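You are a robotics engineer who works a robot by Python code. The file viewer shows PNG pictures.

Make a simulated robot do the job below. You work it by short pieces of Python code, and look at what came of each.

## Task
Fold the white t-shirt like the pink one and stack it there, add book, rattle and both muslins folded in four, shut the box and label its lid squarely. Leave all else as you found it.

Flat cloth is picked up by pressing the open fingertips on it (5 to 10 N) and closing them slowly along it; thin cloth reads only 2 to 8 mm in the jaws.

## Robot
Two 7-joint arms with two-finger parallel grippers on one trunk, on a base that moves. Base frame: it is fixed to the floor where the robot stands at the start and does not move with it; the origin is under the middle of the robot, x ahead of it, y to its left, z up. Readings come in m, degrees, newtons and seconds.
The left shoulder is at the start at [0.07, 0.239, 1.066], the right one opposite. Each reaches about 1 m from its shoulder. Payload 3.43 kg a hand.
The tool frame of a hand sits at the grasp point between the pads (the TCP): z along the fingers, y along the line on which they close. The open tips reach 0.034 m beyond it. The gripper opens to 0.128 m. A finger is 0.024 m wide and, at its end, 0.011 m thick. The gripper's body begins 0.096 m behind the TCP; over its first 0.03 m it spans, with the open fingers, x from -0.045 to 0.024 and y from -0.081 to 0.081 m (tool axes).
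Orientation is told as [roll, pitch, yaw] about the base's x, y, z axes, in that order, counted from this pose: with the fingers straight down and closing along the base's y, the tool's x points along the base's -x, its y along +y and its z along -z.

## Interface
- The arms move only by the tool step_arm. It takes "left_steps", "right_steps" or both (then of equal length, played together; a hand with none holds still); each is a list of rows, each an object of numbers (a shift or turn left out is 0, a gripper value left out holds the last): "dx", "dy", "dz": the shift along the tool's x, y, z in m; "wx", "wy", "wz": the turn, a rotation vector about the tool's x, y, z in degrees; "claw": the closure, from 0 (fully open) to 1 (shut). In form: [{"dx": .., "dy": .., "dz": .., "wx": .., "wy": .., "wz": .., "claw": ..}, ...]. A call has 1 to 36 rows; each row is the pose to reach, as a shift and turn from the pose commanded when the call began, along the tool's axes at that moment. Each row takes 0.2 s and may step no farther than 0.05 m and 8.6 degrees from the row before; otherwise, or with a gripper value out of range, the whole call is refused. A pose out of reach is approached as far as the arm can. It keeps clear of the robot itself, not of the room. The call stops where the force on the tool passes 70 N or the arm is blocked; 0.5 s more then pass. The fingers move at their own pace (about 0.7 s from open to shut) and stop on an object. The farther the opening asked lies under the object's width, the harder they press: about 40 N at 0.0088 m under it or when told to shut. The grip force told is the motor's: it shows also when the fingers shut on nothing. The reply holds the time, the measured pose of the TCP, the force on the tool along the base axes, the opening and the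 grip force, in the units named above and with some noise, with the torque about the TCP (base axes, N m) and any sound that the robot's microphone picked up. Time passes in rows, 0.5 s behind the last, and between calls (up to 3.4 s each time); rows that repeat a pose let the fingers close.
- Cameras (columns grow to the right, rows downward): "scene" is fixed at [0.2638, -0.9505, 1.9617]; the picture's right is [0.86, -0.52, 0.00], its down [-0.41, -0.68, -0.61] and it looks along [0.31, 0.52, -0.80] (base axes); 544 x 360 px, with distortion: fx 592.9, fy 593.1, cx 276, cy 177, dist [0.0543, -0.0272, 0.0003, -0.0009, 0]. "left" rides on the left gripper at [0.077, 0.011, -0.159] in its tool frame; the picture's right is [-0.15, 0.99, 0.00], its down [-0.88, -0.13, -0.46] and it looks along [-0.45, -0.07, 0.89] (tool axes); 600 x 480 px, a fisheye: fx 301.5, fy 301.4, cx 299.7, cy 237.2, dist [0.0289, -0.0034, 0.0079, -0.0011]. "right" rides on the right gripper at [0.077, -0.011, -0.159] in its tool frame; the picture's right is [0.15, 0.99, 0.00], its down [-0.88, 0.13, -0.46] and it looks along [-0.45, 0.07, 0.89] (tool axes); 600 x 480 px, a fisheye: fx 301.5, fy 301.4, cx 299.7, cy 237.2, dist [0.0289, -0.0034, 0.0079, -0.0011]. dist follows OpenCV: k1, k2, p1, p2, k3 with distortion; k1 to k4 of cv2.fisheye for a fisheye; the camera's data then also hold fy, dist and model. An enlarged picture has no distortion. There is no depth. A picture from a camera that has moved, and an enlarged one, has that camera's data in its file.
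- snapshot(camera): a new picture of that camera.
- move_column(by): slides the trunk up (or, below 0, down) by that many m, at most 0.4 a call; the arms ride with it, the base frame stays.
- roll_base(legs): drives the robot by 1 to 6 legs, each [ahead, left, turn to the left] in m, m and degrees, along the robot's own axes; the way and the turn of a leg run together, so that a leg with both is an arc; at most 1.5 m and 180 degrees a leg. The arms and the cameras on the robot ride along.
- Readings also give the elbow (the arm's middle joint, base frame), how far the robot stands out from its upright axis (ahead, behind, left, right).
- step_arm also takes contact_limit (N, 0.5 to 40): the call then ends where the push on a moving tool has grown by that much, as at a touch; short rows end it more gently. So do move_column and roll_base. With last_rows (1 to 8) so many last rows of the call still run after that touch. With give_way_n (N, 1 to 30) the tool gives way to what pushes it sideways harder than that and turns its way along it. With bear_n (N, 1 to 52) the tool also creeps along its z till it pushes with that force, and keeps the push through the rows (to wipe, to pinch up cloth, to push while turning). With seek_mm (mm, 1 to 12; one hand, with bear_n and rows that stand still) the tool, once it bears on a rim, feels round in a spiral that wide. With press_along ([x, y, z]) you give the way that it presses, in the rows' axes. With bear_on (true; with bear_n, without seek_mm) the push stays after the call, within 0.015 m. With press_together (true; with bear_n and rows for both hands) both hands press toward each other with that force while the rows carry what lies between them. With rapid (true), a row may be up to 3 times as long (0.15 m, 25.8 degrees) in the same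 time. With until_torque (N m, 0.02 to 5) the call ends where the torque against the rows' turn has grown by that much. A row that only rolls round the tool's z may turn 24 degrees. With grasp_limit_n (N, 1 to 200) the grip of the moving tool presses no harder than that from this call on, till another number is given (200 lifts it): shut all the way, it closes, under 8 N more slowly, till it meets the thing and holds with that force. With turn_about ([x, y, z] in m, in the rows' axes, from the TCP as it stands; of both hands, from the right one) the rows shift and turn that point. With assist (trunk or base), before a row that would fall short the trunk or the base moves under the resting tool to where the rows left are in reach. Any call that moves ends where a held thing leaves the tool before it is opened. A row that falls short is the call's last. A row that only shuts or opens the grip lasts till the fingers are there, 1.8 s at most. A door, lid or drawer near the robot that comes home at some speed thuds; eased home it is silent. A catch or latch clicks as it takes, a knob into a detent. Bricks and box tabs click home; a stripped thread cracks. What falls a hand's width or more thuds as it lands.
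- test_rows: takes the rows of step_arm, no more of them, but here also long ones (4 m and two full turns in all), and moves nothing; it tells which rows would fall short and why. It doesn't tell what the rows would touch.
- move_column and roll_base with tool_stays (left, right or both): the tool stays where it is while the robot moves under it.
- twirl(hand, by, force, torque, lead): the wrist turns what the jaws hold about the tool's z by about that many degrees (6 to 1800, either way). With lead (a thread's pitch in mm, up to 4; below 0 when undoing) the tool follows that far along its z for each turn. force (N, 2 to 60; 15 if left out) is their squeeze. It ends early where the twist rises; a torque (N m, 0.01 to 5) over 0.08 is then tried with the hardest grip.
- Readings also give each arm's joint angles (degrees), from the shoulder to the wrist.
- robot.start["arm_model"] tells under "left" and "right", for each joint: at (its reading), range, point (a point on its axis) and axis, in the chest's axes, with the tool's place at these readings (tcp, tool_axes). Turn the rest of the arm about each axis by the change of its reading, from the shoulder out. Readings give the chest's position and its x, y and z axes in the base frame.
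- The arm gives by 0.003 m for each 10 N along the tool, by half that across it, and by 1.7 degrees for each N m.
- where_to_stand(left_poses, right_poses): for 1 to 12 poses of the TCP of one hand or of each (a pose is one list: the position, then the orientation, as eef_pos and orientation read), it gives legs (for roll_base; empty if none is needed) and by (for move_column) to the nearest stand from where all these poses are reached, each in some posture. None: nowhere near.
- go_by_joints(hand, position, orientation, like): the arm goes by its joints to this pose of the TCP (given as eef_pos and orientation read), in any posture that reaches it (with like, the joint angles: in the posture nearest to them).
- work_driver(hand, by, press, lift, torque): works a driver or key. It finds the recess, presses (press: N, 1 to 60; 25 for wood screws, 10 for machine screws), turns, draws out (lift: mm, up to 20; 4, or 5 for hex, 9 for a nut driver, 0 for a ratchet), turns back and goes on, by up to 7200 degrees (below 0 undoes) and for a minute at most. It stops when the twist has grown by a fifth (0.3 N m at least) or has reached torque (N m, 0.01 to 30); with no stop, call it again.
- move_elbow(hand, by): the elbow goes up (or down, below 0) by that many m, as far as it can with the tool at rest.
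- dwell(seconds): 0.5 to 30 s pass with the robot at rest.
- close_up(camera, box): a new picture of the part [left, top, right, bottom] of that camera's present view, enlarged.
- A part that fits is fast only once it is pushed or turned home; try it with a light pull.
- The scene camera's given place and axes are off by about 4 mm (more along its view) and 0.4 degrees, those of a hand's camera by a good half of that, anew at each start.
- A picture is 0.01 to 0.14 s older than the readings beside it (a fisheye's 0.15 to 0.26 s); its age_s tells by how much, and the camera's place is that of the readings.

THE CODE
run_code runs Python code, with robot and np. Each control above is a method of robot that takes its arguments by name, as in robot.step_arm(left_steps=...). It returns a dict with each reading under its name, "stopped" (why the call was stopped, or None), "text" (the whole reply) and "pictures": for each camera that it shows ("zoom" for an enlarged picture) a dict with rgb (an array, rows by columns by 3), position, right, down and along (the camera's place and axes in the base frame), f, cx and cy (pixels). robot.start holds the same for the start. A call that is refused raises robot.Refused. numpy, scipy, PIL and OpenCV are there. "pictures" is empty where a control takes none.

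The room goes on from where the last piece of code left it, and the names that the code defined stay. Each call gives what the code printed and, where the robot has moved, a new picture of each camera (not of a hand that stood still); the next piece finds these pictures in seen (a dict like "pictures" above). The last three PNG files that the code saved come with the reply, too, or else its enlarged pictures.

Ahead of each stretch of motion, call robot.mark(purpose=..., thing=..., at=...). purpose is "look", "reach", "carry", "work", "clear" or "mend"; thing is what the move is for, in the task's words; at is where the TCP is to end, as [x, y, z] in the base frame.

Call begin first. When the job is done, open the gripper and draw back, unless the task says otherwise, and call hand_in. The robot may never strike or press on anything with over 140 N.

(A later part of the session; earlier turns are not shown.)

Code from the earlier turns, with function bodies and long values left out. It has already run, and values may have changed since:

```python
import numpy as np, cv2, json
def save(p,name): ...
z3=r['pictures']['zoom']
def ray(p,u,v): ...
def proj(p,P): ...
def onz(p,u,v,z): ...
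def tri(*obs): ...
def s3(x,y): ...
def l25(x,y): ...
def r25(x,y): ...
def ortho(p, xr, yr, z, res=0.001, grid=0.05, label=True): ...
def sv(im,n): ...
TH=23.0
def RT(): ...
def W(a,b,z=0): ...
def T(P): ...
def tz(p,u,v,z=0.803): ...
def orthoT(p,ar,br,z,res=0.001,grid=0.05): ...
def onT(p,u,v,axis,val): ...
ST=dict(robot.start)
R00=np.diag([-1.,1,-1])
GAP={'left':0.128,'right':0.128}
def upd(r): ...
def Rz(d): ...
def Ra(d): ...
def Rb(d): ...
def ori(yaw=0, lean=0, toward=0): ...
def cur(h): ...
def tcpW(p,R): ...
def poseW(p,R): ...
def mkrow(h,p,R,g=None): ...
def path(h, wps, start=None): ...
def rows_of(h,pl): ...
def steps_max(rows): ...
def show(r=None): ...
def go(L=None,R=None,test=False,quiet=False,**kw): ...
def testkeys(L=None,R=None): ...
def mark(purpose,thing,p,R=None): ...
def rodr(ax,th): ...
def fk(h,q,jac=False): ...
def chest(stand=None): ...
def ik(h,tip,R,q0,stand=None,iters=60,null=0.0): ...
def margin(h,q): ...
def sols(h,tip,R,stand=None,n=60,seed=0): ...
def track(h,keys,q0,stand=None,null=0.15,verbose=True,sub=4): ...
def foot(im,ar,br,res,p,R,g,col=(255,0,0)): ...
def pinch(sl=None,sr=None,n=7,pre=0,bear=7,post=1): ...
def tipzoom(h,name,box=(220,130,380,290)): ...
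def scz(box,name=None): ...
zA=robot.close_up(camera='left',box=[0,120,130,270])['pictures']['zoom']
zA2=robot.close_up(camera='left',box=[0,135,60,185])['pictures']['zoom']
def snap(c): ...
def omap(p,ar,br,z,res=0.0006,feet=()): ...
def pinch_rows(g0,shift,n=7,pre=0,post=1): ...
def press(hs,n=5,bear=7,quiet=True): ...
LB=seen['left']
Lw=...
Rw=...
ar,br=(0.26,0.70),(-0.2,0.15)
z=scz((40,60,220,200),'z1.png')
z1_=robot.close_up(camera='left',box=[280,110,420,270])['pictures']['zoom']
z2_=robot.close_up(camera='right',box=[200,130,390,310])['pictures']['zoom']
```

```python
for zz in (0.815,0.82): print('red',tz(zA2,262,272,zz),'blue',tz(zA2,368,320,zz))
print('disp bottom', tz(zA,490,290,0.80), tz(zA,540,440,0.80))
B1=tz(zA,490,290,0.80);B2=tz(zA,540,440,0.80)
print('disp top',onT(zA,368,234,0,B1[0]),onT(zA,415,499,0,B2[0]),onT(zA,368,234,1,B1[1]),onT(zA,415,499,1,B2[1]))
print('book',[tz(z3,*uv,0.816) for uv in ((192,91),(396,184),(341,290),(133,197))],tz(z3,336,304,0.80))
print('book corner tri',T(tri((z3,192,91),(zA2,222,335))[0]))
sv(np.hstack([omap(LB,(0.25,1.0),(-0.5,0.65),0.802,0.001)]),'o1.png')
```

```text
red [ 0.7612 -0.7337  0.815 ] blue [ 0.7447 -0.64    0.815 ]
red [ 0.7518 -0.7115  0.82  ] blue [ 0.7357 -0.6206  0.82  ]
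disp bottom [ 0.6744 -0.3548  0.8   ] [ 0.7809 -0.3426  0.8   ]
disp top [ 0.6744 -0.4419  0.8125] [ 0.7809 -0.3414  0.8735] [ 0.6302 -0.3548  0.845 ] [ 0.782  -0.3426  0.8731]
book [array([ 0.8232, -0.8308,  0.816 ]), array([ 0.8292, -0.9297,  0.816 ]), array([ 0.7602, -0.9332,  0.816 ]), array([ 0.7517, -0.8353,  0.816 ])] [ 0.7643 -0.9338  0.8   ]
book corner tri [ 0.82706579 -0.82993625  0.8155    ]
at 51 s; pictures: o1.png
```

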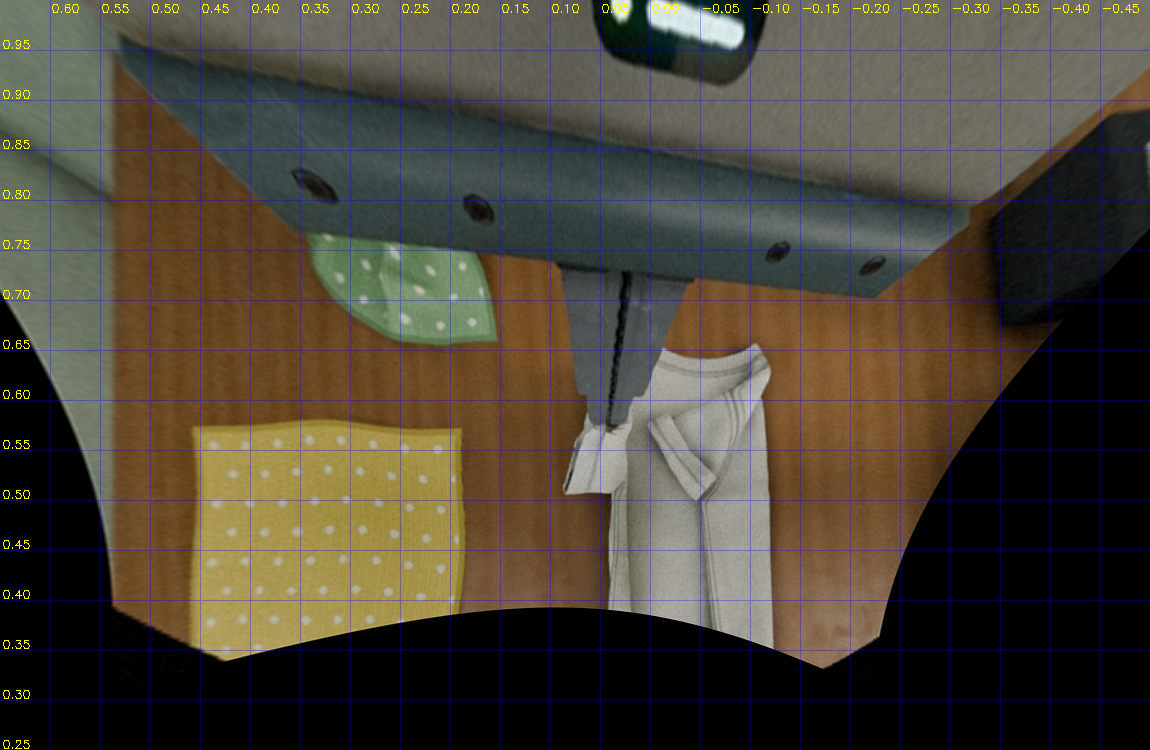

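```python
def ori2(yaw,la=0,lb=0):
    # lean of the body toward +a (la) and toward +b (lb), degrees
    return Rb(la)@Ra(-lb)@Rz(yaw)@R00
st=(0.05,-0.05,0,1.316)
HL=[((0.40,0.0,0.88),ori2(-45,0,5)),((0.315,-0.006,0.805),ori2(-90,0,12)),((0.36,-0.006,0.90),ori2(-90,5,12)),((0.48,-0.006,0.94),ori2(-90,15,12)),((0.61,-0.006,0.84),ori2(-90,38,12))]
HR=[((0.315,-0.09,0.87),ori2(45,0,-5)),((0.315,-0.096,0.805),ori2(90,0,-12)),((0.36,-0.096,0.90),ori2(90,5,-12)),((0.48,-0.096,0.94),ori2(90,15,-12)),((0.61,-0.096,0.84),ori2(90,38,-12)),
    ((0.55,0.0,0.805),ori2(0)),((0.55,-0.07,0.95),ori2(0)),((0.46,-0.30,1.08),ori2(0)),((0.45,-0.42,0.99),ori2(0)),((0.45,-0.54,0.85),ori2(0,0,-35))]
track('left',HL,ST['left_joint angles'],st);print();track('right',HR,ST['right_joint angles'],st);
print(ST['robot x, y, heading'])
```

```text
[0.4  0.   0.88] [  71.   26. -103.  134.   61.  -83.   66.] m 10.0 err 0.0 elb [0.49 0.35 1.18] wr [0.4  0.02 1.15]
   [ 0.315 -0.006  0.805] [  48.   30. -101.  138.   39.  -85.   18.] m 6.0 err 0.0 elb [0.4  0.38 1.05] wr [0.32 0.05 1.07]
   [ 0.36  -0.006  0.9  ] [ 67.  30. -98. 139.  63. -80.  21.] m 5.0 err 0.0 elb [0.47 0.38 1.16] wr [0.38 0.05 1.16]
   [ 0.48  -0.006  0.94 ] [ 75.  31. -91. 115.  91. -77.  -5.] m 29.0 err 0.0 elb [0.49 0.38 1.22] wr [0.55 0.05 1.2 ]
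   [ 0.61  -0.006  0.84 ] [ 67.  11. -88.  50. 107. -95. -48.] m 20.0 err 0.0 elb [0.51 0.24 1.15] wr [0.77 0.05 1.05]

   [ 0.315 -0.09   0.87 ] [  69.   18. -112.  143. -127.   86.  -97.] m 1.0 err 0.0 elb [ 0.5  -0.39  1.16] wr [ 0.32 -0.11  1.14]
   [ 0.315 -0.096  0.805] [  66.   25. -121.  138. -142.   72. -145.] m 6.0 err 0.0 elb [ 0.48 -0.44  1.14] wr [ 0.32 -0.15  1.07]
   [ 0.36  -0.096  0.9  ] [  83.   26. -116.  140. -118.   64. -151.] m 4.0 err 0.0 elb [ 0.51 -0.45  1.26] wr [ 0.38 -0.15  1.16]
   [ 0.48  -0.096  0.94 ] [  75.   31.  -91.  116.  -89.   77. -172.] m 0.0 err 0.0486 elb [ 0.49 -0.48  1.22] wr [ 0.55 -0.15  1.2 ]
   [ 0.61  -0.096  0.84 ] [  61.   10.  -72.   50.  -87.  103. -172.] m 0.0 err 0.1914 elb [ 0.49 -0.33  1.12] wr [ 0.77 -0.15  1.05]
   [0.55  0.    0.805] [  71.    9. -104.   94. -110.   75.  -90.] m 32.0 err 0.0 elb [ 0.52 -0.32  1.17] wr [ 0.55 -0.    1.08]
   [ 0.55 -0.07  0.95] [  87.   19. -103.  111.  -97.   78.  -88.] m 33.0 err 0.0 elb [ 0.53 -0.4   1.29] wr [ 0.55 -0.07  1.22]
   [ 0.46 -0.3   1.08] [101.  57. -97. 138. -84.  87. -99.] m 6.0 err 0.0 elb [ 0.38 -0.63  1.36] wr [ 0.46 -0.3   1.35]
   [ 0.45 -0.42  0.99] [  79.   75.  -89.  135.  -98.   85. -120.] m 9.0 err 0.0 elb [ 0.25 -0.69  1.29] wr [ 0.45 -0.42  1.26]
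   [ 0.45 -0.54  0.85] [ -10.   65.    0.   92.  -80.   82. -172.] m 0.0 err 0.0395 elb [ 0.12 -0.68  1.13] wr [ 0.45 -0.69  1.07]
[0.0039, -0.0022, -0.2]
at 51 s; pictures: none, as the robot has not moved
```

```python
def base_leg(a,b,hd):
    x,y,h=ST['robot x, y, heading']; tgt=W(a,b)[:2]; d=tgt-np.array([x,y]); dth=(hd+TH)-h
    v=Rz(-(h+dth/2))[:2,:2]@d
    if abs(dth)>1e-3: v=v/np.sinc(np.radians(dth)/2/np.pi)
    return [round(float(v[0]),4),round(float(v[1]),4),round(float(dth),2)]
def stand():
    x,y,h=ST['robot x, y, heading']; return T([x,y,0])[:2].round(3),round(h-TH,1),ST['chest position'][2]
mark('reach','white t-shirt',(0.315,-0.009,0.805))
leg=base_leg(0.025,-0.05,0); print(leg)
r=upd(robot.roll_base(legs=[leg])); show(r); print(stand())
HL=[((0.42,0.03,0.89),ori2(-45,0,8)),((0.315,-0.009,0.845),ori2(-90,0,15)),((0.315,-0.009,0.805),ori2(-90,0,15)),((0.36,-0.009,0.89),ori2(-90,5,15)),((0.47,-0.009,0.92),ori2(-90,15,15)),((0.60,-0.009,0.835),ori2(-90,33,15))]
HR=[((0.315,-0.08,0.86),ori2(-35,0,-17)),((0.315,-0.093,0.845),ori2(-90,0,-15)),((0.315,-0.093,0.805),ori2(-90,0,-15)),((0.36,-0.093,0.89),ori2(-90,5,-15)),((0.47,-0.093,0.92),ori2(-90,15,-15)),((0.60,-0.093,0.835),ori2(-90,33,-15))]
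testkeys(HL,HR)
```

```text
[0.0314, -0.0413, 23.2]
left tip [0.5323 0.0834 0.8902] z [ 0.    0.14 -0.99] y [-0.32  0.94  0.13] F [-0.1  0.2  0.1] gap 0.0 gf 31.1 J [73.6, 28.8, -94.2, 112.1, 70.9, -92.4, 103.0] elb [0.46 0.37 1.2 ]
right tip [0.3372 0.0151 0.8708] z [-0.13  0.31 -0.94] y [-0.37  0.87  0.34] F [-0.5 -1.4  1.3] gap 0.0403 gf 0.0 J [71.0, 17.7, -106.4, 129.0, -119.3, 65.5, -87.2] elb [ 0.49 -0.38  1.17]
t 52.8 stopped None
(array([ 0.023, -0.047]), 0.6, 1.3152)
every row is in reach
at 53 s; pictures: scene, right, left
```

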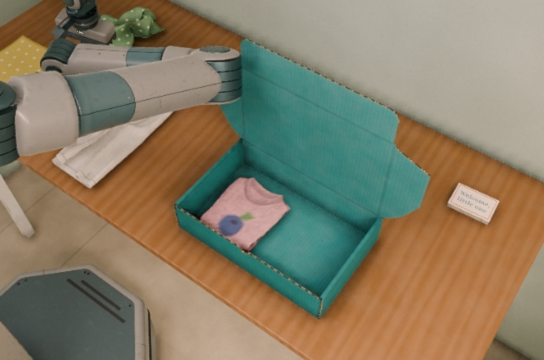

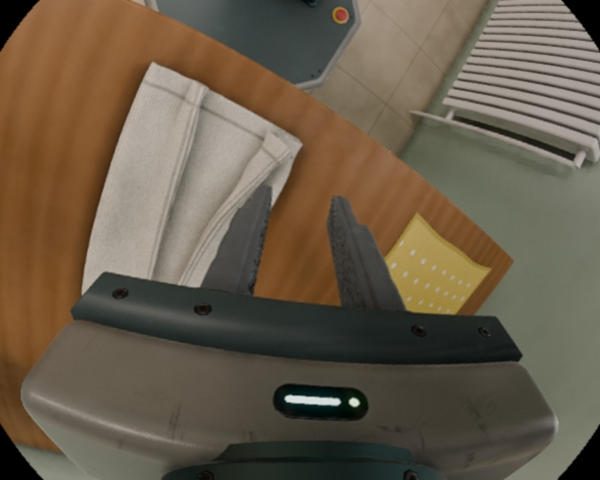

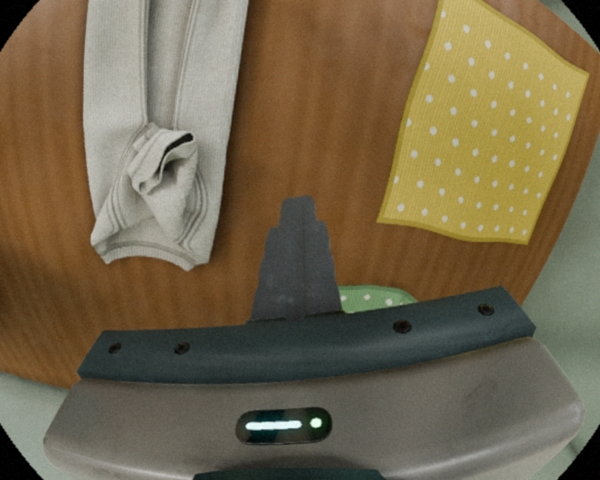

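```python
zc=robot.close_up(camera='left',box=[100,100,230,230])['pictures']['zoom']
sv(np.hstack([z1_['rgb'],zc['rgb']]),'z1.png')
ar,br=(0.26,0.70),(-0.2,0.5)
sv(np.hstack([omap(seen['left'],ar,br,0.806,0.0007),omap(seen['right'],ar,br,0.806,0.0007)]),'o1.png')
```

```text
at 53 s; pictures: z1.png, o1.png
```

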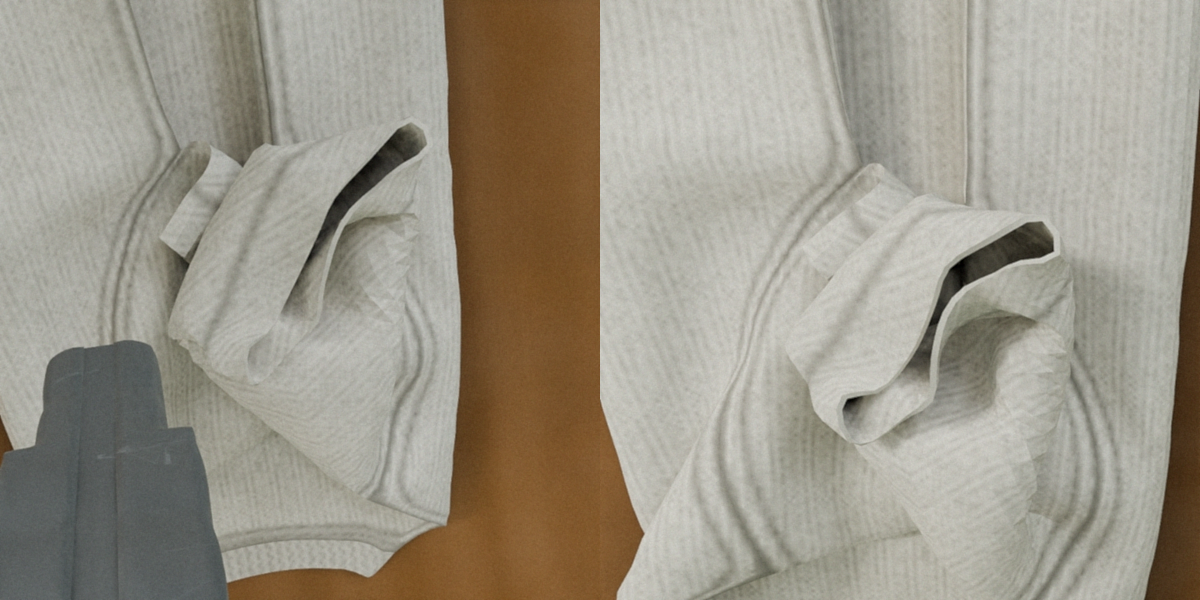

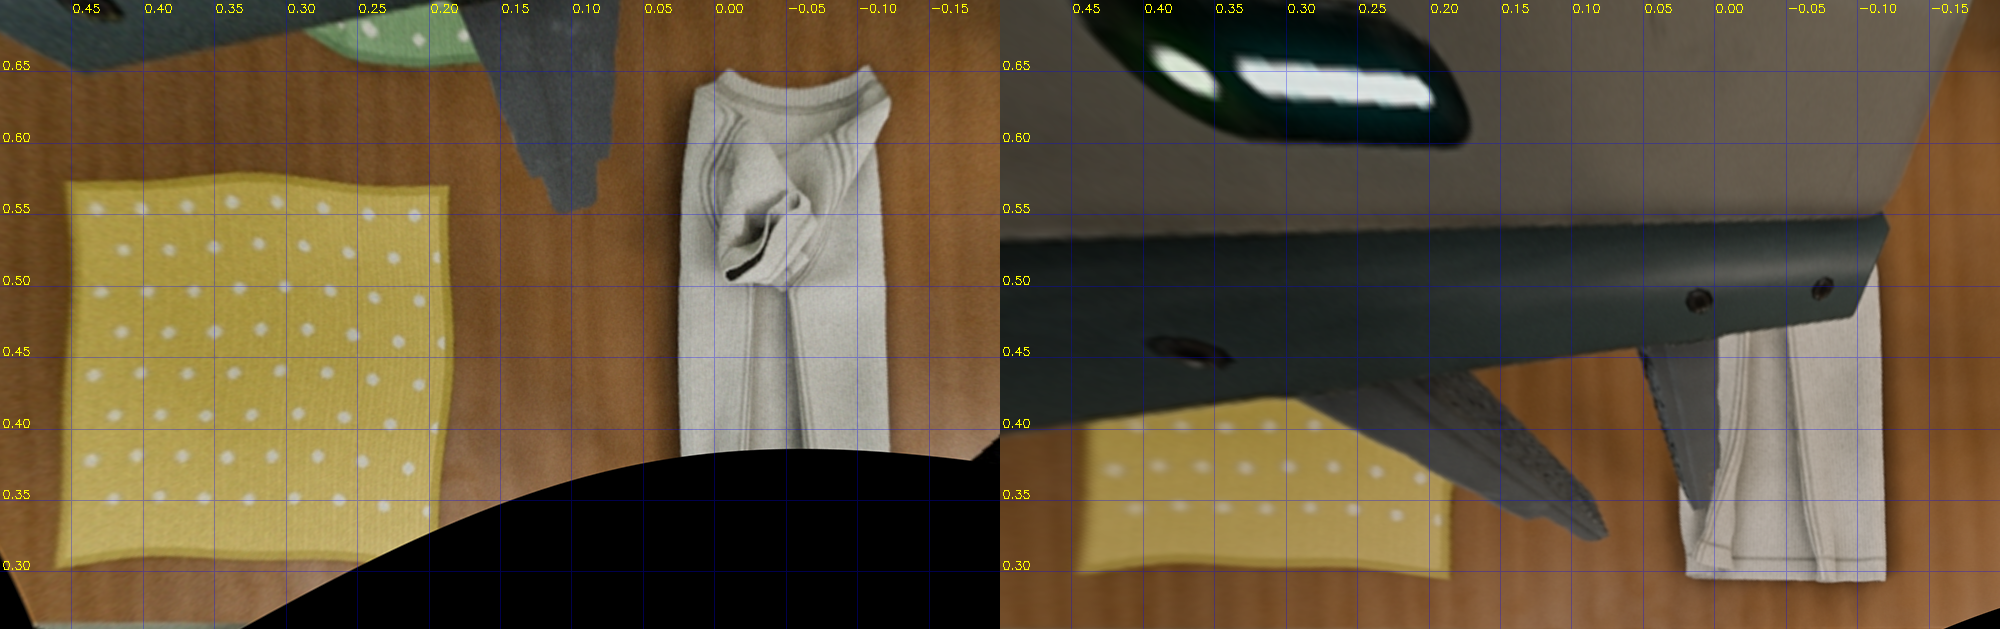

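```python
def triT(*obs):
    X,e=tri(*obs); return T(X).round(4),e
print('cuff near',triT((z1_,420,130),(zc,450,228)))
print('cuff far',triT((z1_,255,383),(zc,257,442)))
print('cuff fold far',triT((z1_,170,335),(zc,187,340)))
print('cuff fold near',triT((z1_,262,146),(zc,320,197)))
print('bump',triT((z1_,415,215),(zc,462,335)))
print('R armpit',triT((z1_,200,141),(zc,275,163)))
```

```text
cuff near (array([0.4974, 0.0003, 0.8505]), [0.0004, 0.0004])
cuff far (array([ 0.5539, -0.0441,  0.8393]), [0.0001, 0.0001])
cuff fold far (array([ 0.5372, -0.0619,  0.8283]), [0.002, 0.002])
cuff fold near (array([ 0.4982, -0.0308,  0.8289]), [0.0006, 0.0006])
bump (array([0.521 , 0.0013, 0.8407]), [0.0006, 0.0006])
R armpit (array([ 0.4951, -0.0434,  0.8175]), [0.0001, 0.0001])
at 53 s; pictures: none, as the robot has not moved
```

```python
mark('work','white t-shirt',(0.495,-0.078,0.824))
Lw=[(5,(0.545,0.030,0.838),ori2(-15,0,10),None),(4,(0.520,-0.025,0.830),ori2(-30,3,12),None),(4,(0.497,-0.072,0.824),ori2(-35,3,12),None),(3,(0.475,-0.075,0.865),ori2(-48,2,12),None)]
Rw=[(6,(0.32,-0.07,0.872),ori2(-15,0,-17),None),(10,(0.315,-0.096,0.86),ori2(-90,0,-16),0.036)]
go(Lw,Rw,test=True)
r=go(Lw,Rw)
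```

```text
{'left_steps': (16, (np.float64(0.0212), np.float64(7.6))), 'right_steps': (16, (np.float64(0.0192), np.float64(7.5)))}
every row is in reach
left tip [ 0.4752 -0.0759  0.8645] z [-0.03 -0.21 -0.98] y [ 0.74  0.66 -0.16] F [-0.4  0.5  0.4] gap 0.0 gf 31.1 J [71.0, 20.4, -97.9, 113.3, 68.4, -72.0, 47.1] elb [0.48 0.32 1.18]
right tip [ 0.3154 -0.0965  0.8601] z [ 0.    0.28 -0.96] y [ 1. -0.  0.] F [ 0.1 -1.1  0.8] gap 0.0374 gf 0.1 J [44.9, 34.5, -86.2, 143.6, -134.6, 89.3, 12.2] elb [ 0.36 -0.5   1.05]
t 56.5 stopped None
  > left joints allow a turn about the tool's z of: [240.0, -150.0]
  > right joints allow a turn about the tool's z of: [190.0, -240.0]
at 56 s; pictures: scene, right, left
```

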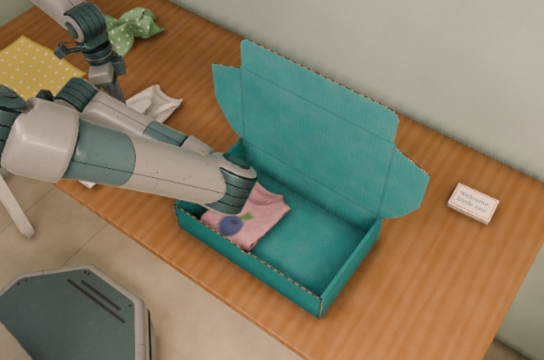

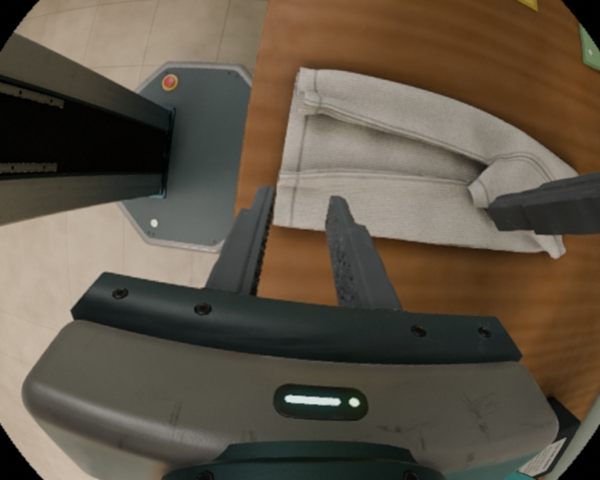

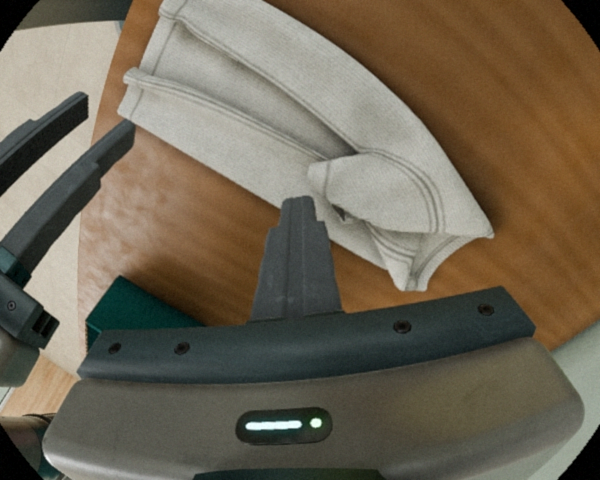

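```python
ar,br=(0.26,0.70),(-0.22,0.12)
zc2=robot.close_up(camera='left',box=[290,110,510,310])['pictures']['zoom']
sv(np.hstack([omap(seen['left'],ar,br,0.806,0.0006),omap(seen['right'],ar,br,0.806,0.0006),cv2.resize(zc2['rgb'],(734,734))]),'o1.png')
```

```text
at 56 s; pictures: o1.png
```

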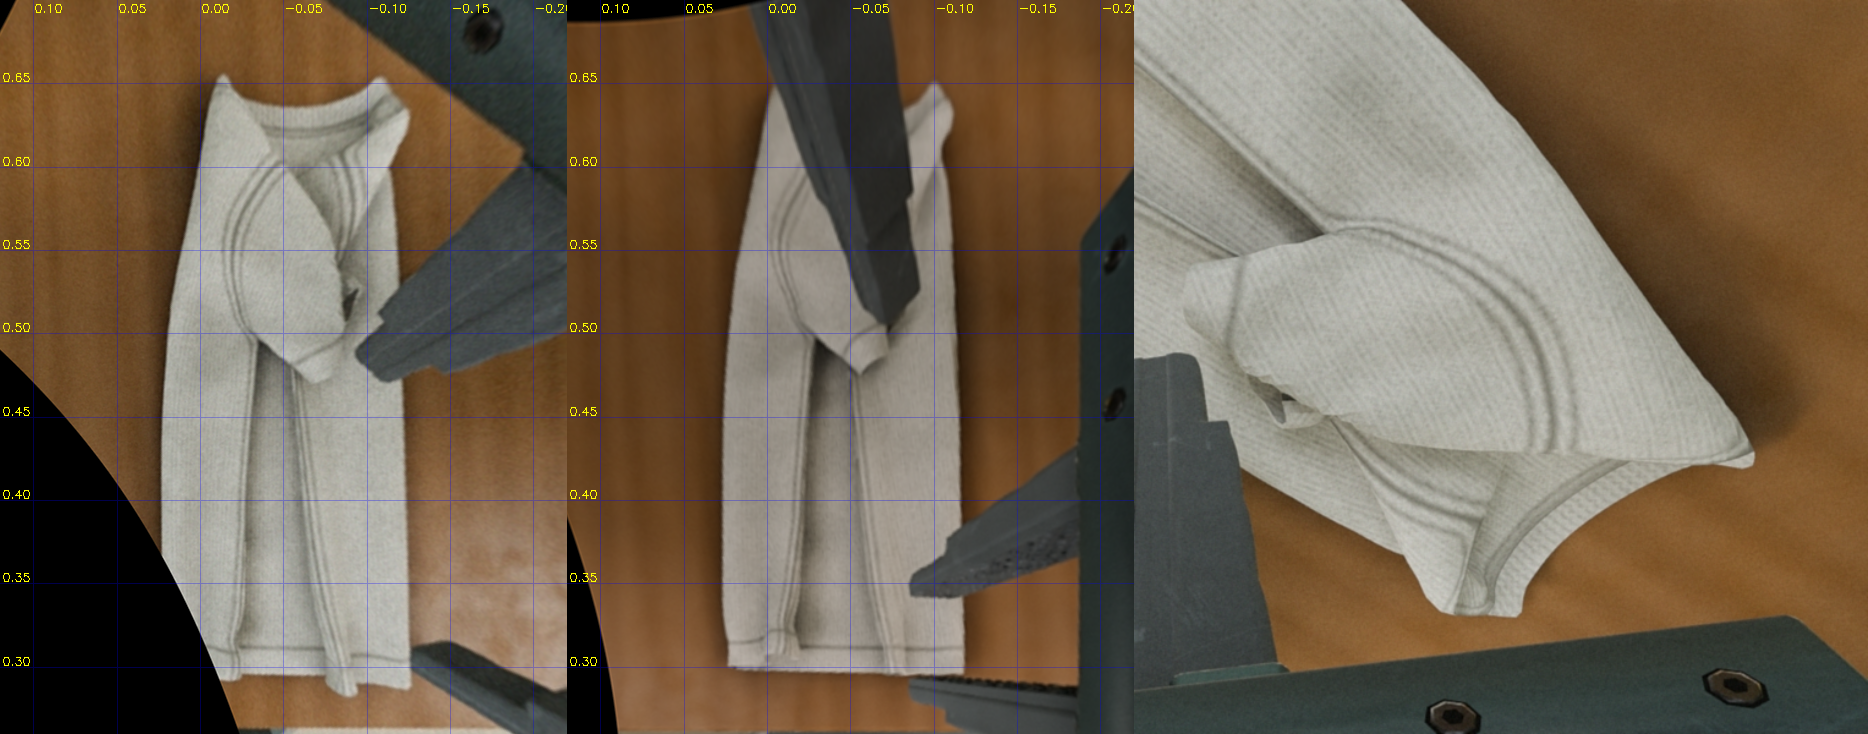

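```python
mark('mend','white t-shirt',(0.598,0.006,0.815))
Lw=[(5,(0.575,-0.034,0.856),ori2(-52,2,6),None),(3,(0.586,-0.022,0.825),ori2(-52,0,3),None),(4,(0.594,0.004,0.815),None,None),(3,(0.575,0.012,0.86),ori2(-58,0,6),None)]
r=go(Lw,None,quiet=True)
mark('reach','white t-shirt',(0.319,-0.003,0.805))
Lw=[(5,(0.44,0.008,0.875),ori2(-80,0,13),0.02),(5,(0.321,-0.001,0.845),ori2(-90,0,15),0.036)]
Rw=[(10,(0.319,-0.091,0.845),ori2(-90,0,-15),0.036)]
go(Lw,Rw,test=True)
r=go(Lw,Rw)
ar,br=(0.26,0.70),(-0.22,0.12)
ft=[((0.321,-0.001,0.8),ori2(-90),0.036),((0.319,-0.091,0.8),ori2(-90),0.036)]
sv(np.hstack([omap(snap('left'),ar,br,0.806,0.0005,ft),omap(snap('right'),ar,br,0.806,0.0005,ft)]),'o1.png')
```

```text
{'left_steps': (10, (np.float64(0.0291), np.float64(4.59))), 'right_steps': (10, (np.float64(0.0017), np.float64(0.11)))}
every row is in reach
left tip [ 0.3214 -0.0012  0.8456] z [-0.   -0.26 -0.97] y [ 1.  0. -0.] F [-0.3  0.2  0. ] gap 0.0355 gf 0.1 J [65.0, 30.2, -109.8, 140.3, 44.7, -73.9, 25.8] elb [0.43 0.39 1.14]
right tip [ 0.3192 -0.0909  0.8445] z [ 0.    0.26 -0.97] y [ 1. -0.  0.] F [-0.7 -0.9  0.6] gap 0.0374 gf 0.2 J [44.3, 33.2, -87.2, 140.9, -135.7, 89.2, 11.3] elb [ 0.36 -0.49  1.05]
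t 62.6 stopped None
  > left joints allow a turn about the tool's z of: [240.0, -190.0]
  > right joints allow a turn about the tool's z of: [190.0, -240.0]
at 63 s; pictures: scene, right, left, o1.png
```

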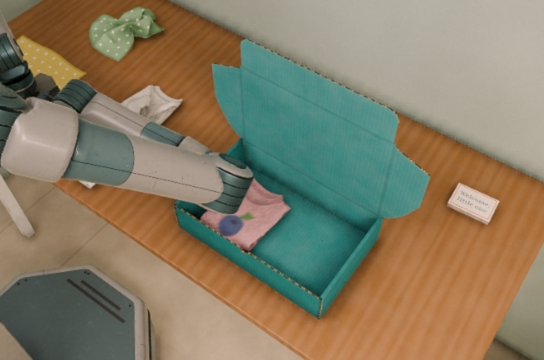

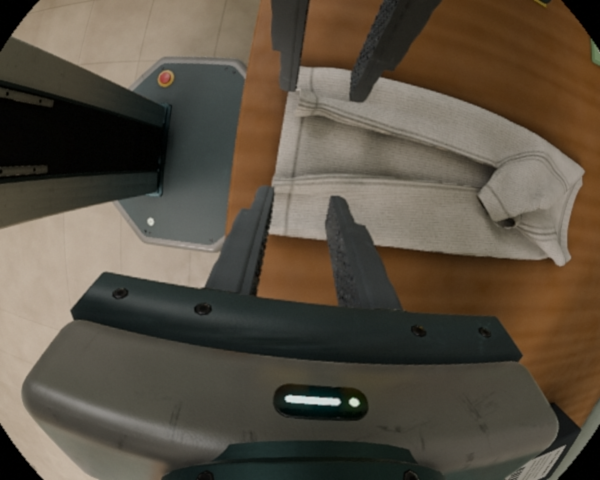

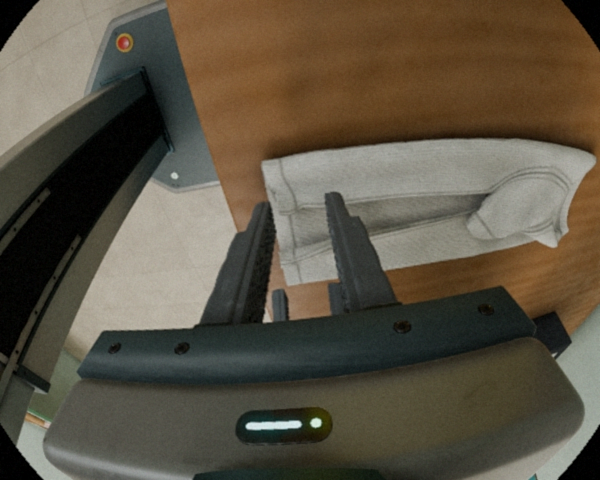

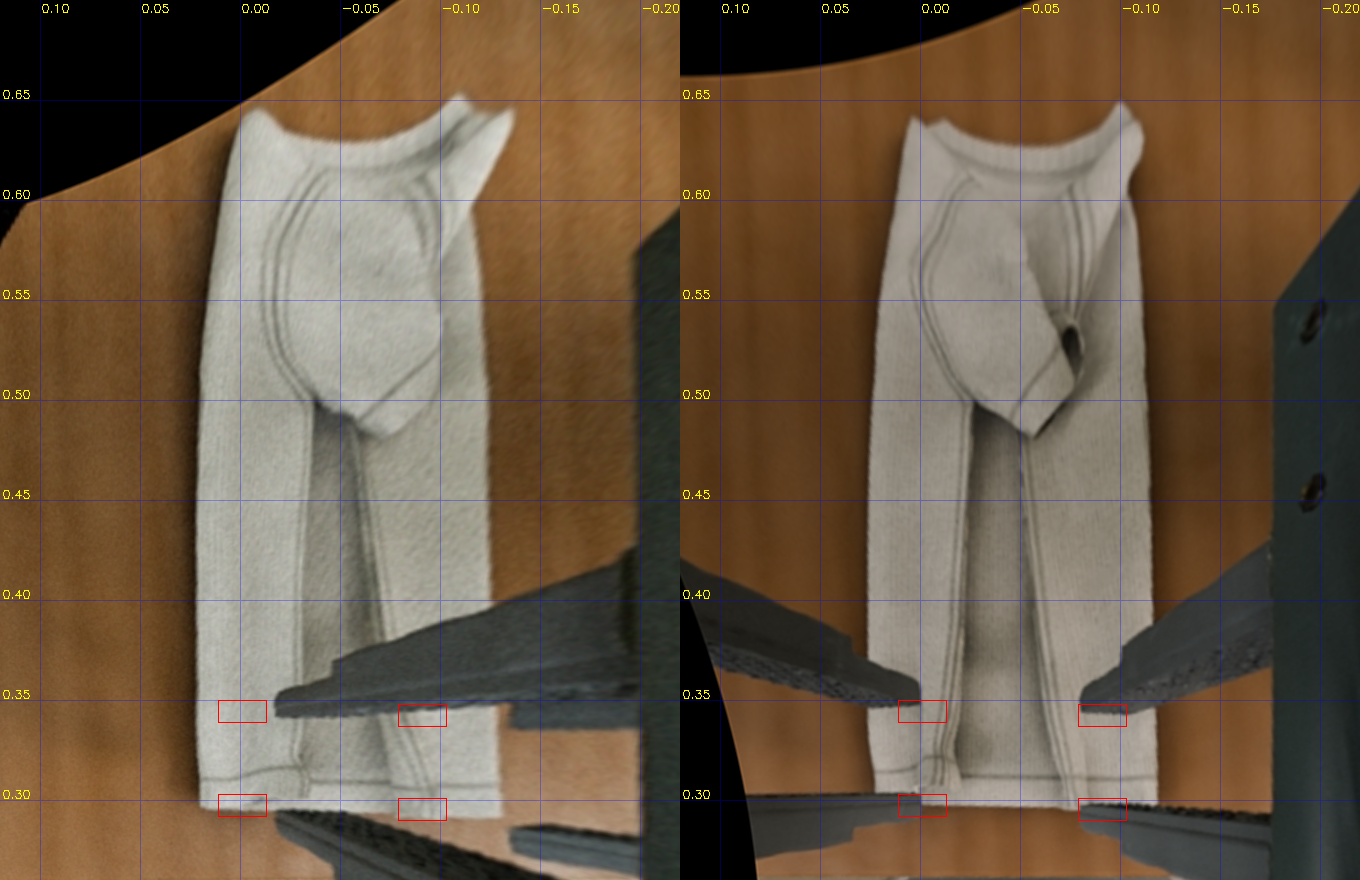

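```python
r=go([(3,(0.321,-0.001,0.815),None,None)],[(3,(0.321,-0.091,0.815),None,None)],quiet=True)
r=press(['left','right'],quiet=False)
mark('work','white t-shirt',(0.60,-0.002,0.835))
r=pinch(1,1,n=7)
zl=tipzoom('left',None); zr=tipzoom('right',None); sv(np.hstack([zl['rgb'],zr['rgb']]),'z1.png')
```

```text
left tip [ 0.321  -0.0028  0.8093] z [-0.   -0.26 -0.97] y [ 1.  0. -0.] F [-0.6  0.7  1.1] gap 0.0355 gf 0.0 J [61.5, 30.3, -111.5, 136.1, 41.0, -71.4, 23.6] elb [0.42 0.39 1.12]
right tip [ 0.3204 -0.0897  0.8104] z [-0.    0.26 -0.97] y [ 1. -0. -0.] F [-0.4 -0.9  0.2] gap 0.0363 gf 0.0 J [41.6, 33.8, -88.7, 136.8, -139.3, 85.4, 8.3] elb [ 0.34 -0.49  1.04]
t 65.6 stopped None
  > left joints allow a turn about the tool's z of: [230.0, -210.0]
  > right joints allow a turn about the tool's z of: [210.0, -230.0]
left tip [ 0.3352 -0.0035  0.8072] z [-0.01 -0.26 -0.97] y [ 1.    0.   -0.01] F [-2.2  0.1  6.6] gap 0.0026 gf 39.4 J [62.5, 30.5, -110.9, 133.9, 43.4, -69.4, 21.2] elb [0.43 0.39 1.13]
right tip [ 0.3352 -0.0883  0.8075] z [-0.01  0.26 -0.97] y [ 1.    0.   -0.01] F [-1.9 -1.4  7.4] gap 0.0067 gf 11.5 J [42.6, 33.7, -87.8, 134.3, -137.0, 84.1, 6.3] elb [ 0.35 -0.49  1.04]
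t 72.4 stopped None
  > left joints allow a turn about the tool's z of: [230.0, -210.0]
  > right joints allow a turn about the tool's z of: [210.0, -230.0]
at 73 s; pictures: scene, right, left, z1.png
```

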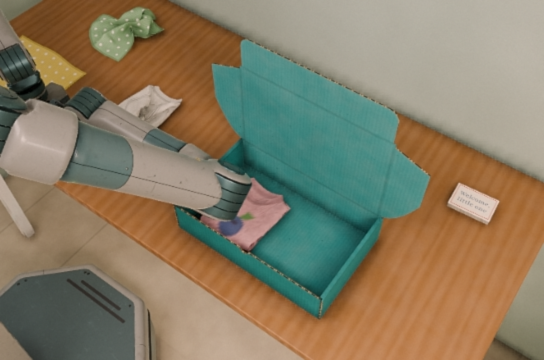

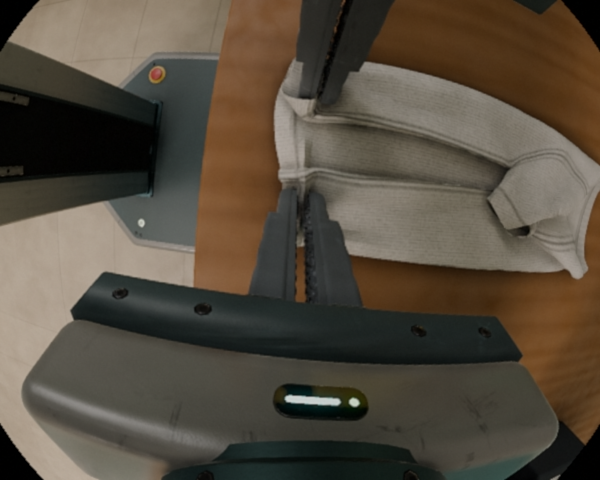

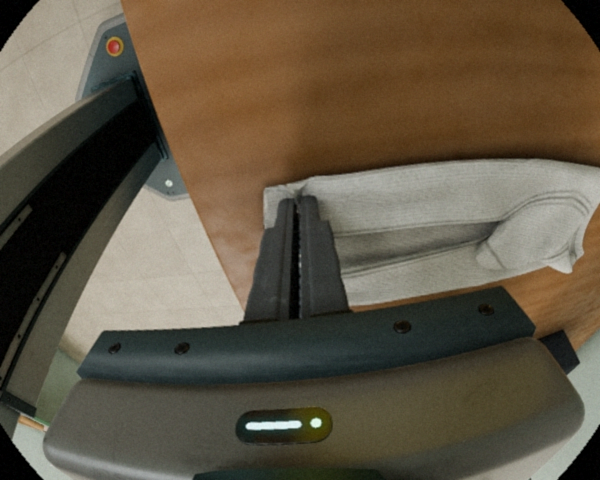

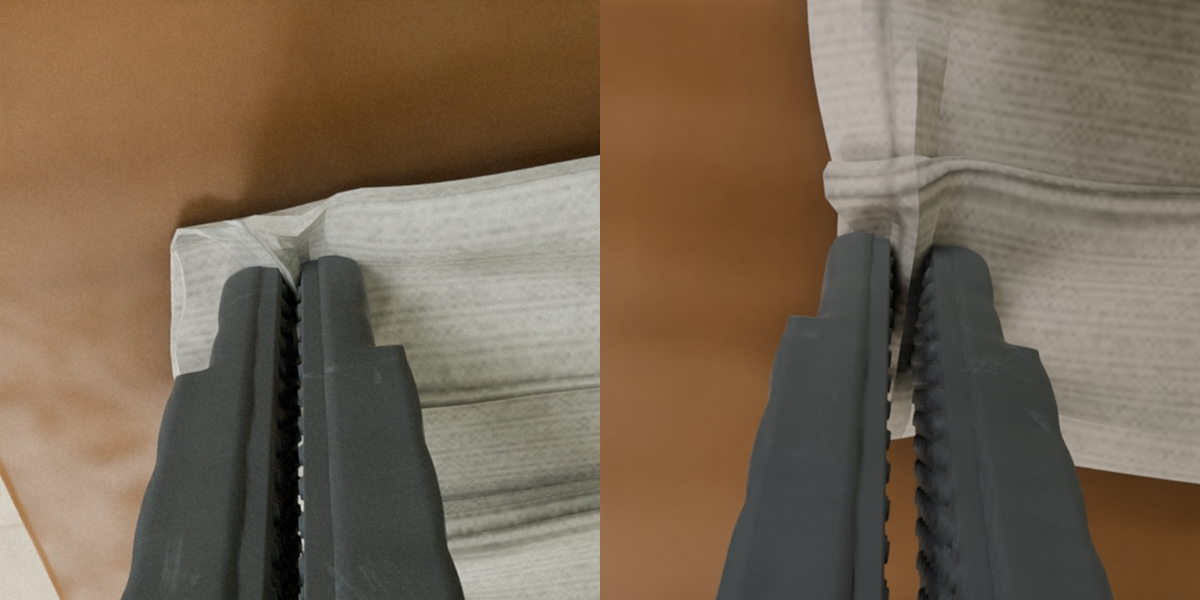

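```python
GAP['left']=GAP['right']=0.0001
def arcw(b,lb):
    return [(4,(0.348,b,0.852),ori2(-90,2,lb),0.0),(4,(0.400,b,0.903),ori2(-90,8,lb),None),(4,(0.478,b,0.918),ori2(-90,17,lb),None),(4,(0.555,b,0.890),ori2(-90,27,lb),None),(4,(0.598,b,0.843),ori2(-90,34,lb),None)]
Lw=arcw(-0.004,15);Rw=arcw(-0.089,-15)
go(Lw,Rw,test=True)
r=go(Lw,Rw)
ar,br=(0.40,0.70),(-0.18,0.08)
z=scz((60,60,220,180),'z1.png')
sv(np.hstack([omap(snap('left'),ar,br,0.815,0.0005),omap(snap('right'),ar,br,0.815,0.0005),omap(z,ar,br,0.815,0.0005)]),'o1.png')
```

```text
{'left_steps': (20, (np.float64(0.0235), np.float64(2.5))), 'right_steps': (20, (np.float64(0.0235), np.float64(2.5)))}
every row is in reach
left tip [ 0.5987 -0.0051  0.8425] z [-0.54 -0.26 -0.8 ] y [ 0.83 -0.   -0.55] F [0.4 0.3 2. ] gap 0.0026 gf 40.1 J [71.4, 13.6, -96.1, 56.3, 114.2, -85.9, -47.6] elb [0.49 0.27 1.18]
right tip [ 0.5986 -0.0897  0.8415] z [-0.54  0.26 -0.8 ] y [ 0.83  0.01 -0.56] F [-0.  -0.9  1.9] gap 0.0059 gf 8.8 J [61.6, 14.4, -73.7, 57.4, -83.9, 96.6, -44.7] elb [ 0.47 -0.36  1.12]
t 77.1 stopped None
  > left joints allow a turn about the tool's z of: [120.0, -240.0]
  > right joints allow a turn about the tool's z of: [220.0, -120.0]
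  > the right forearm leant on something, up to 6 N
at 78 s; pictures: scene, right, left, z1.png, o1.png
```

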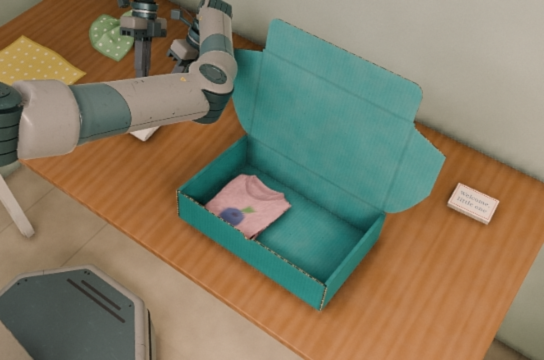

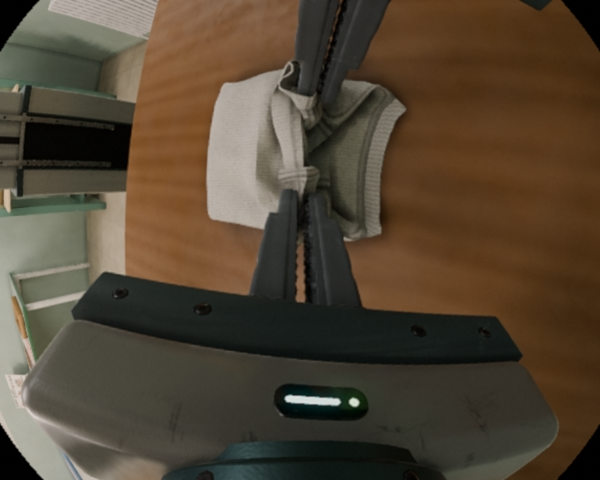

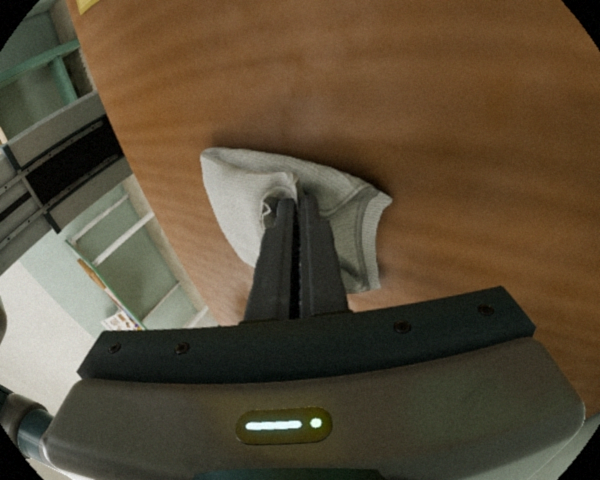

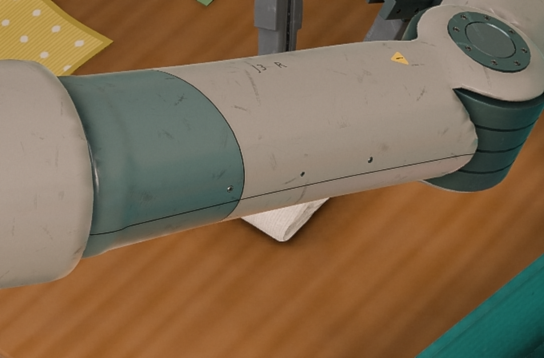

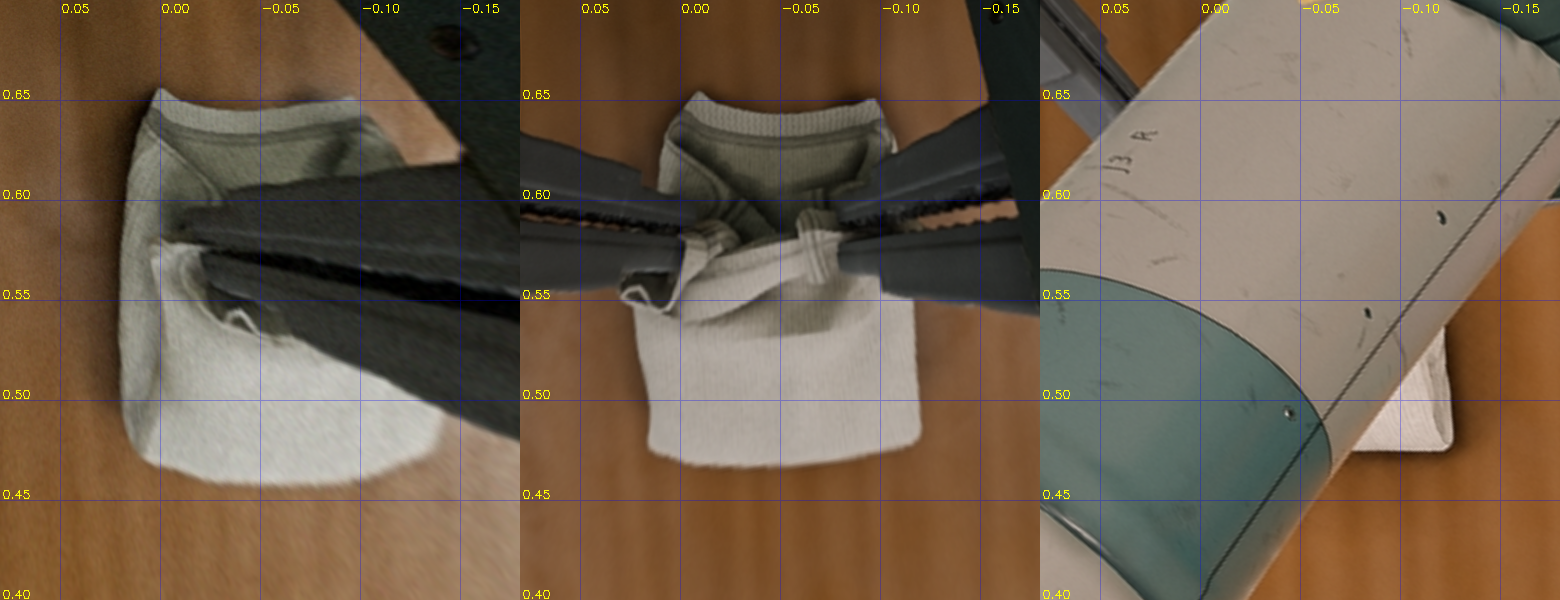

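```python
mark('clear','white t-shirt',(0.50,-0.07,0.90))
Lw=[(3,(0.604,-0.005,0.848),ori2(-90,32,15),0.022),(4,(0.622,-0.002,0.875),ori2(-90,24,15),0.022),(5,(0.60,0.03,0.905),ori2(-85,10,15),0.022),(6,(0.57,0.08,0.91),ori2(-70,0,10),0.022)]
Rw=[(3,(0.602,-0.089,0.849),ori2(-90,30,-14),0.024),(4,(0.612,-0.087,0.878),ori2(-90,18,-12),0.024),(5,(0.575,-0.08,0.905),ori2(-90,8,-10),0.024),(6,(0.50,-0.07,0.90),ori2(-80,0,-8),0.024)]
go(Lw,Rw,test=True)
r=go(Lw,Rw)
ar,br=(0.40,0.70),(-0.18,0.08)
z=scz((60,60,220,180),'z1.png')
sv(np.hstack([omap(snap('left'),ar,br,0.82,0.0005),omap(snap('right'),ar,br,0.82,0.0005),omap(z,ar,br,0.82,0.0005)]),'o1.png')
```

```text
{'left_steps': (18, (np.float64(0.0126), np.float64(2.81))), 'right_steps': (18, (np.float64(0.0159), np.float64(3.04)))}
every row is in reach
left tip [0.5701 0.0809 0.9098] z [ 0.   -0.18 -0.98] y [ 0.94  0.34 -0.06] F [-0.7  0.3  0. ] gap 0.0215 gf 0.1 J [83.8, 37.4, -103.7, 109.9, 81.8, -65.5, 3.1] elb [0.44 0.43 1.27]
right tip [ 0.5004 -0.0696  0.8999] z [ 0.    0.13 -0.99] y [0.99 0.17 0.03] F [ 0.1 -0.5  0.1] gap 0.0241 gf 0.0 J [63.6, 25.9, -82.1, 116.9, -113.2, 89.1, -11.5] elb [ 0.45 -0.44  1.14]
t 82.8 stopped None
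  > left joints allow a turn about the tool's z of: [170.0, -170.0]
  > right joints allow a turn about the tool's z of: [200.0, -170.0]
at 83 s; pictures: scene, right, left, z1.png, o1.png
```

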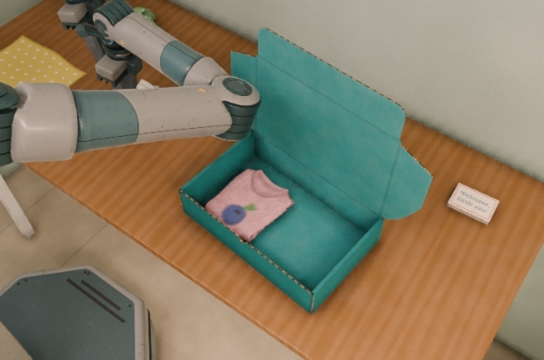

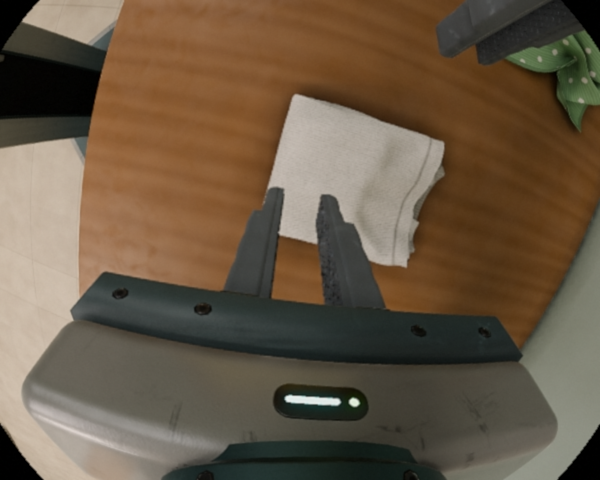

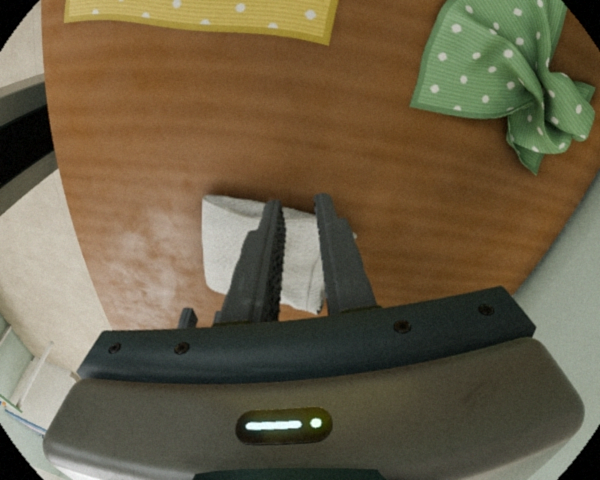

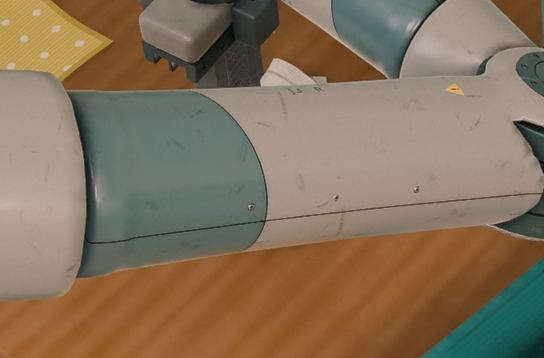

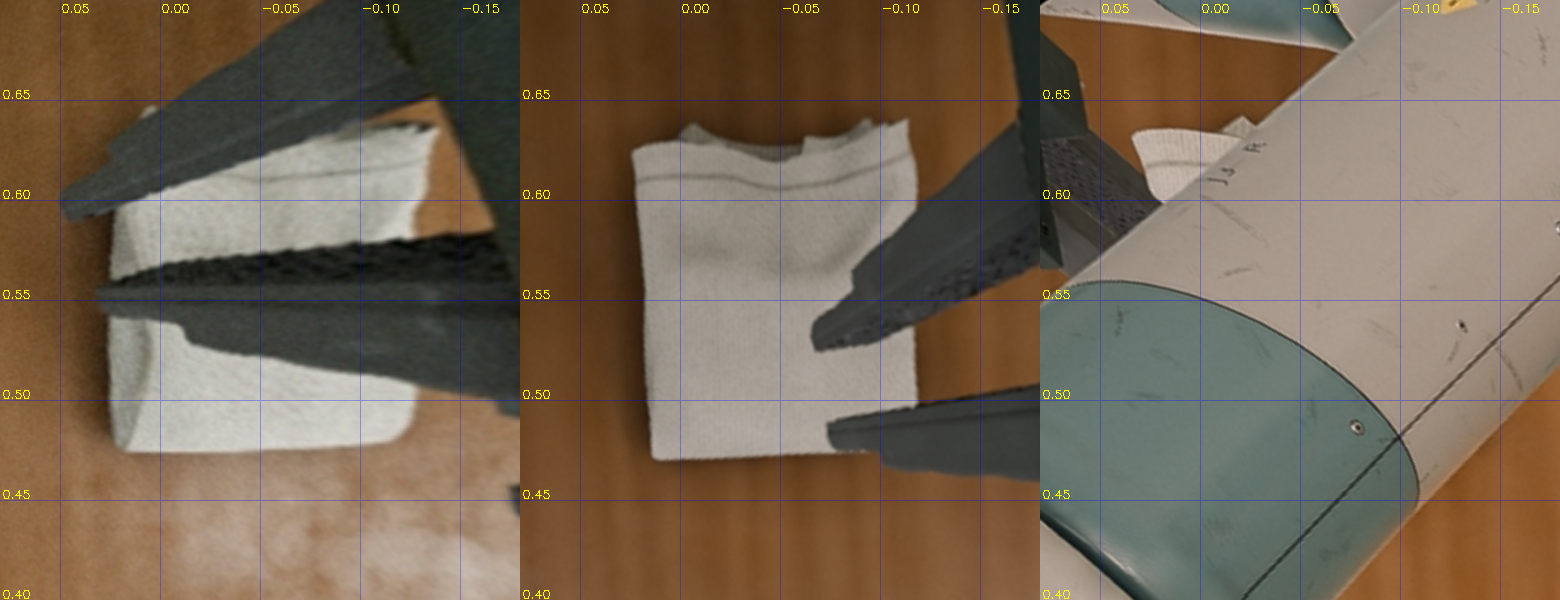

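```python
zb=robot.close_up(camera='scene',box=[170,125,400,320])['pictures']['zoom']; sv(cv2.resize(zb['rgb'],None,fx=3,fy=3,interpolation=cv2.INTER_CUBIC),'z1.png')
zl=robot.close_up(camera='scene',box=[220,20,445,230])['pictures']['zoom']; sv(cv2.resize(zl['rgb'],None,fx=3,fy=3,interpolation=cv2.INTER_CUBIC),'z2.png')
zpk=robot.close_up(camera='left',box=[180,170,380,330])['pictures']['zoom']; save(zpk,'z3.png')
```

```text
at 83 s; pictures: z1.png, z2.png, z3.png
```

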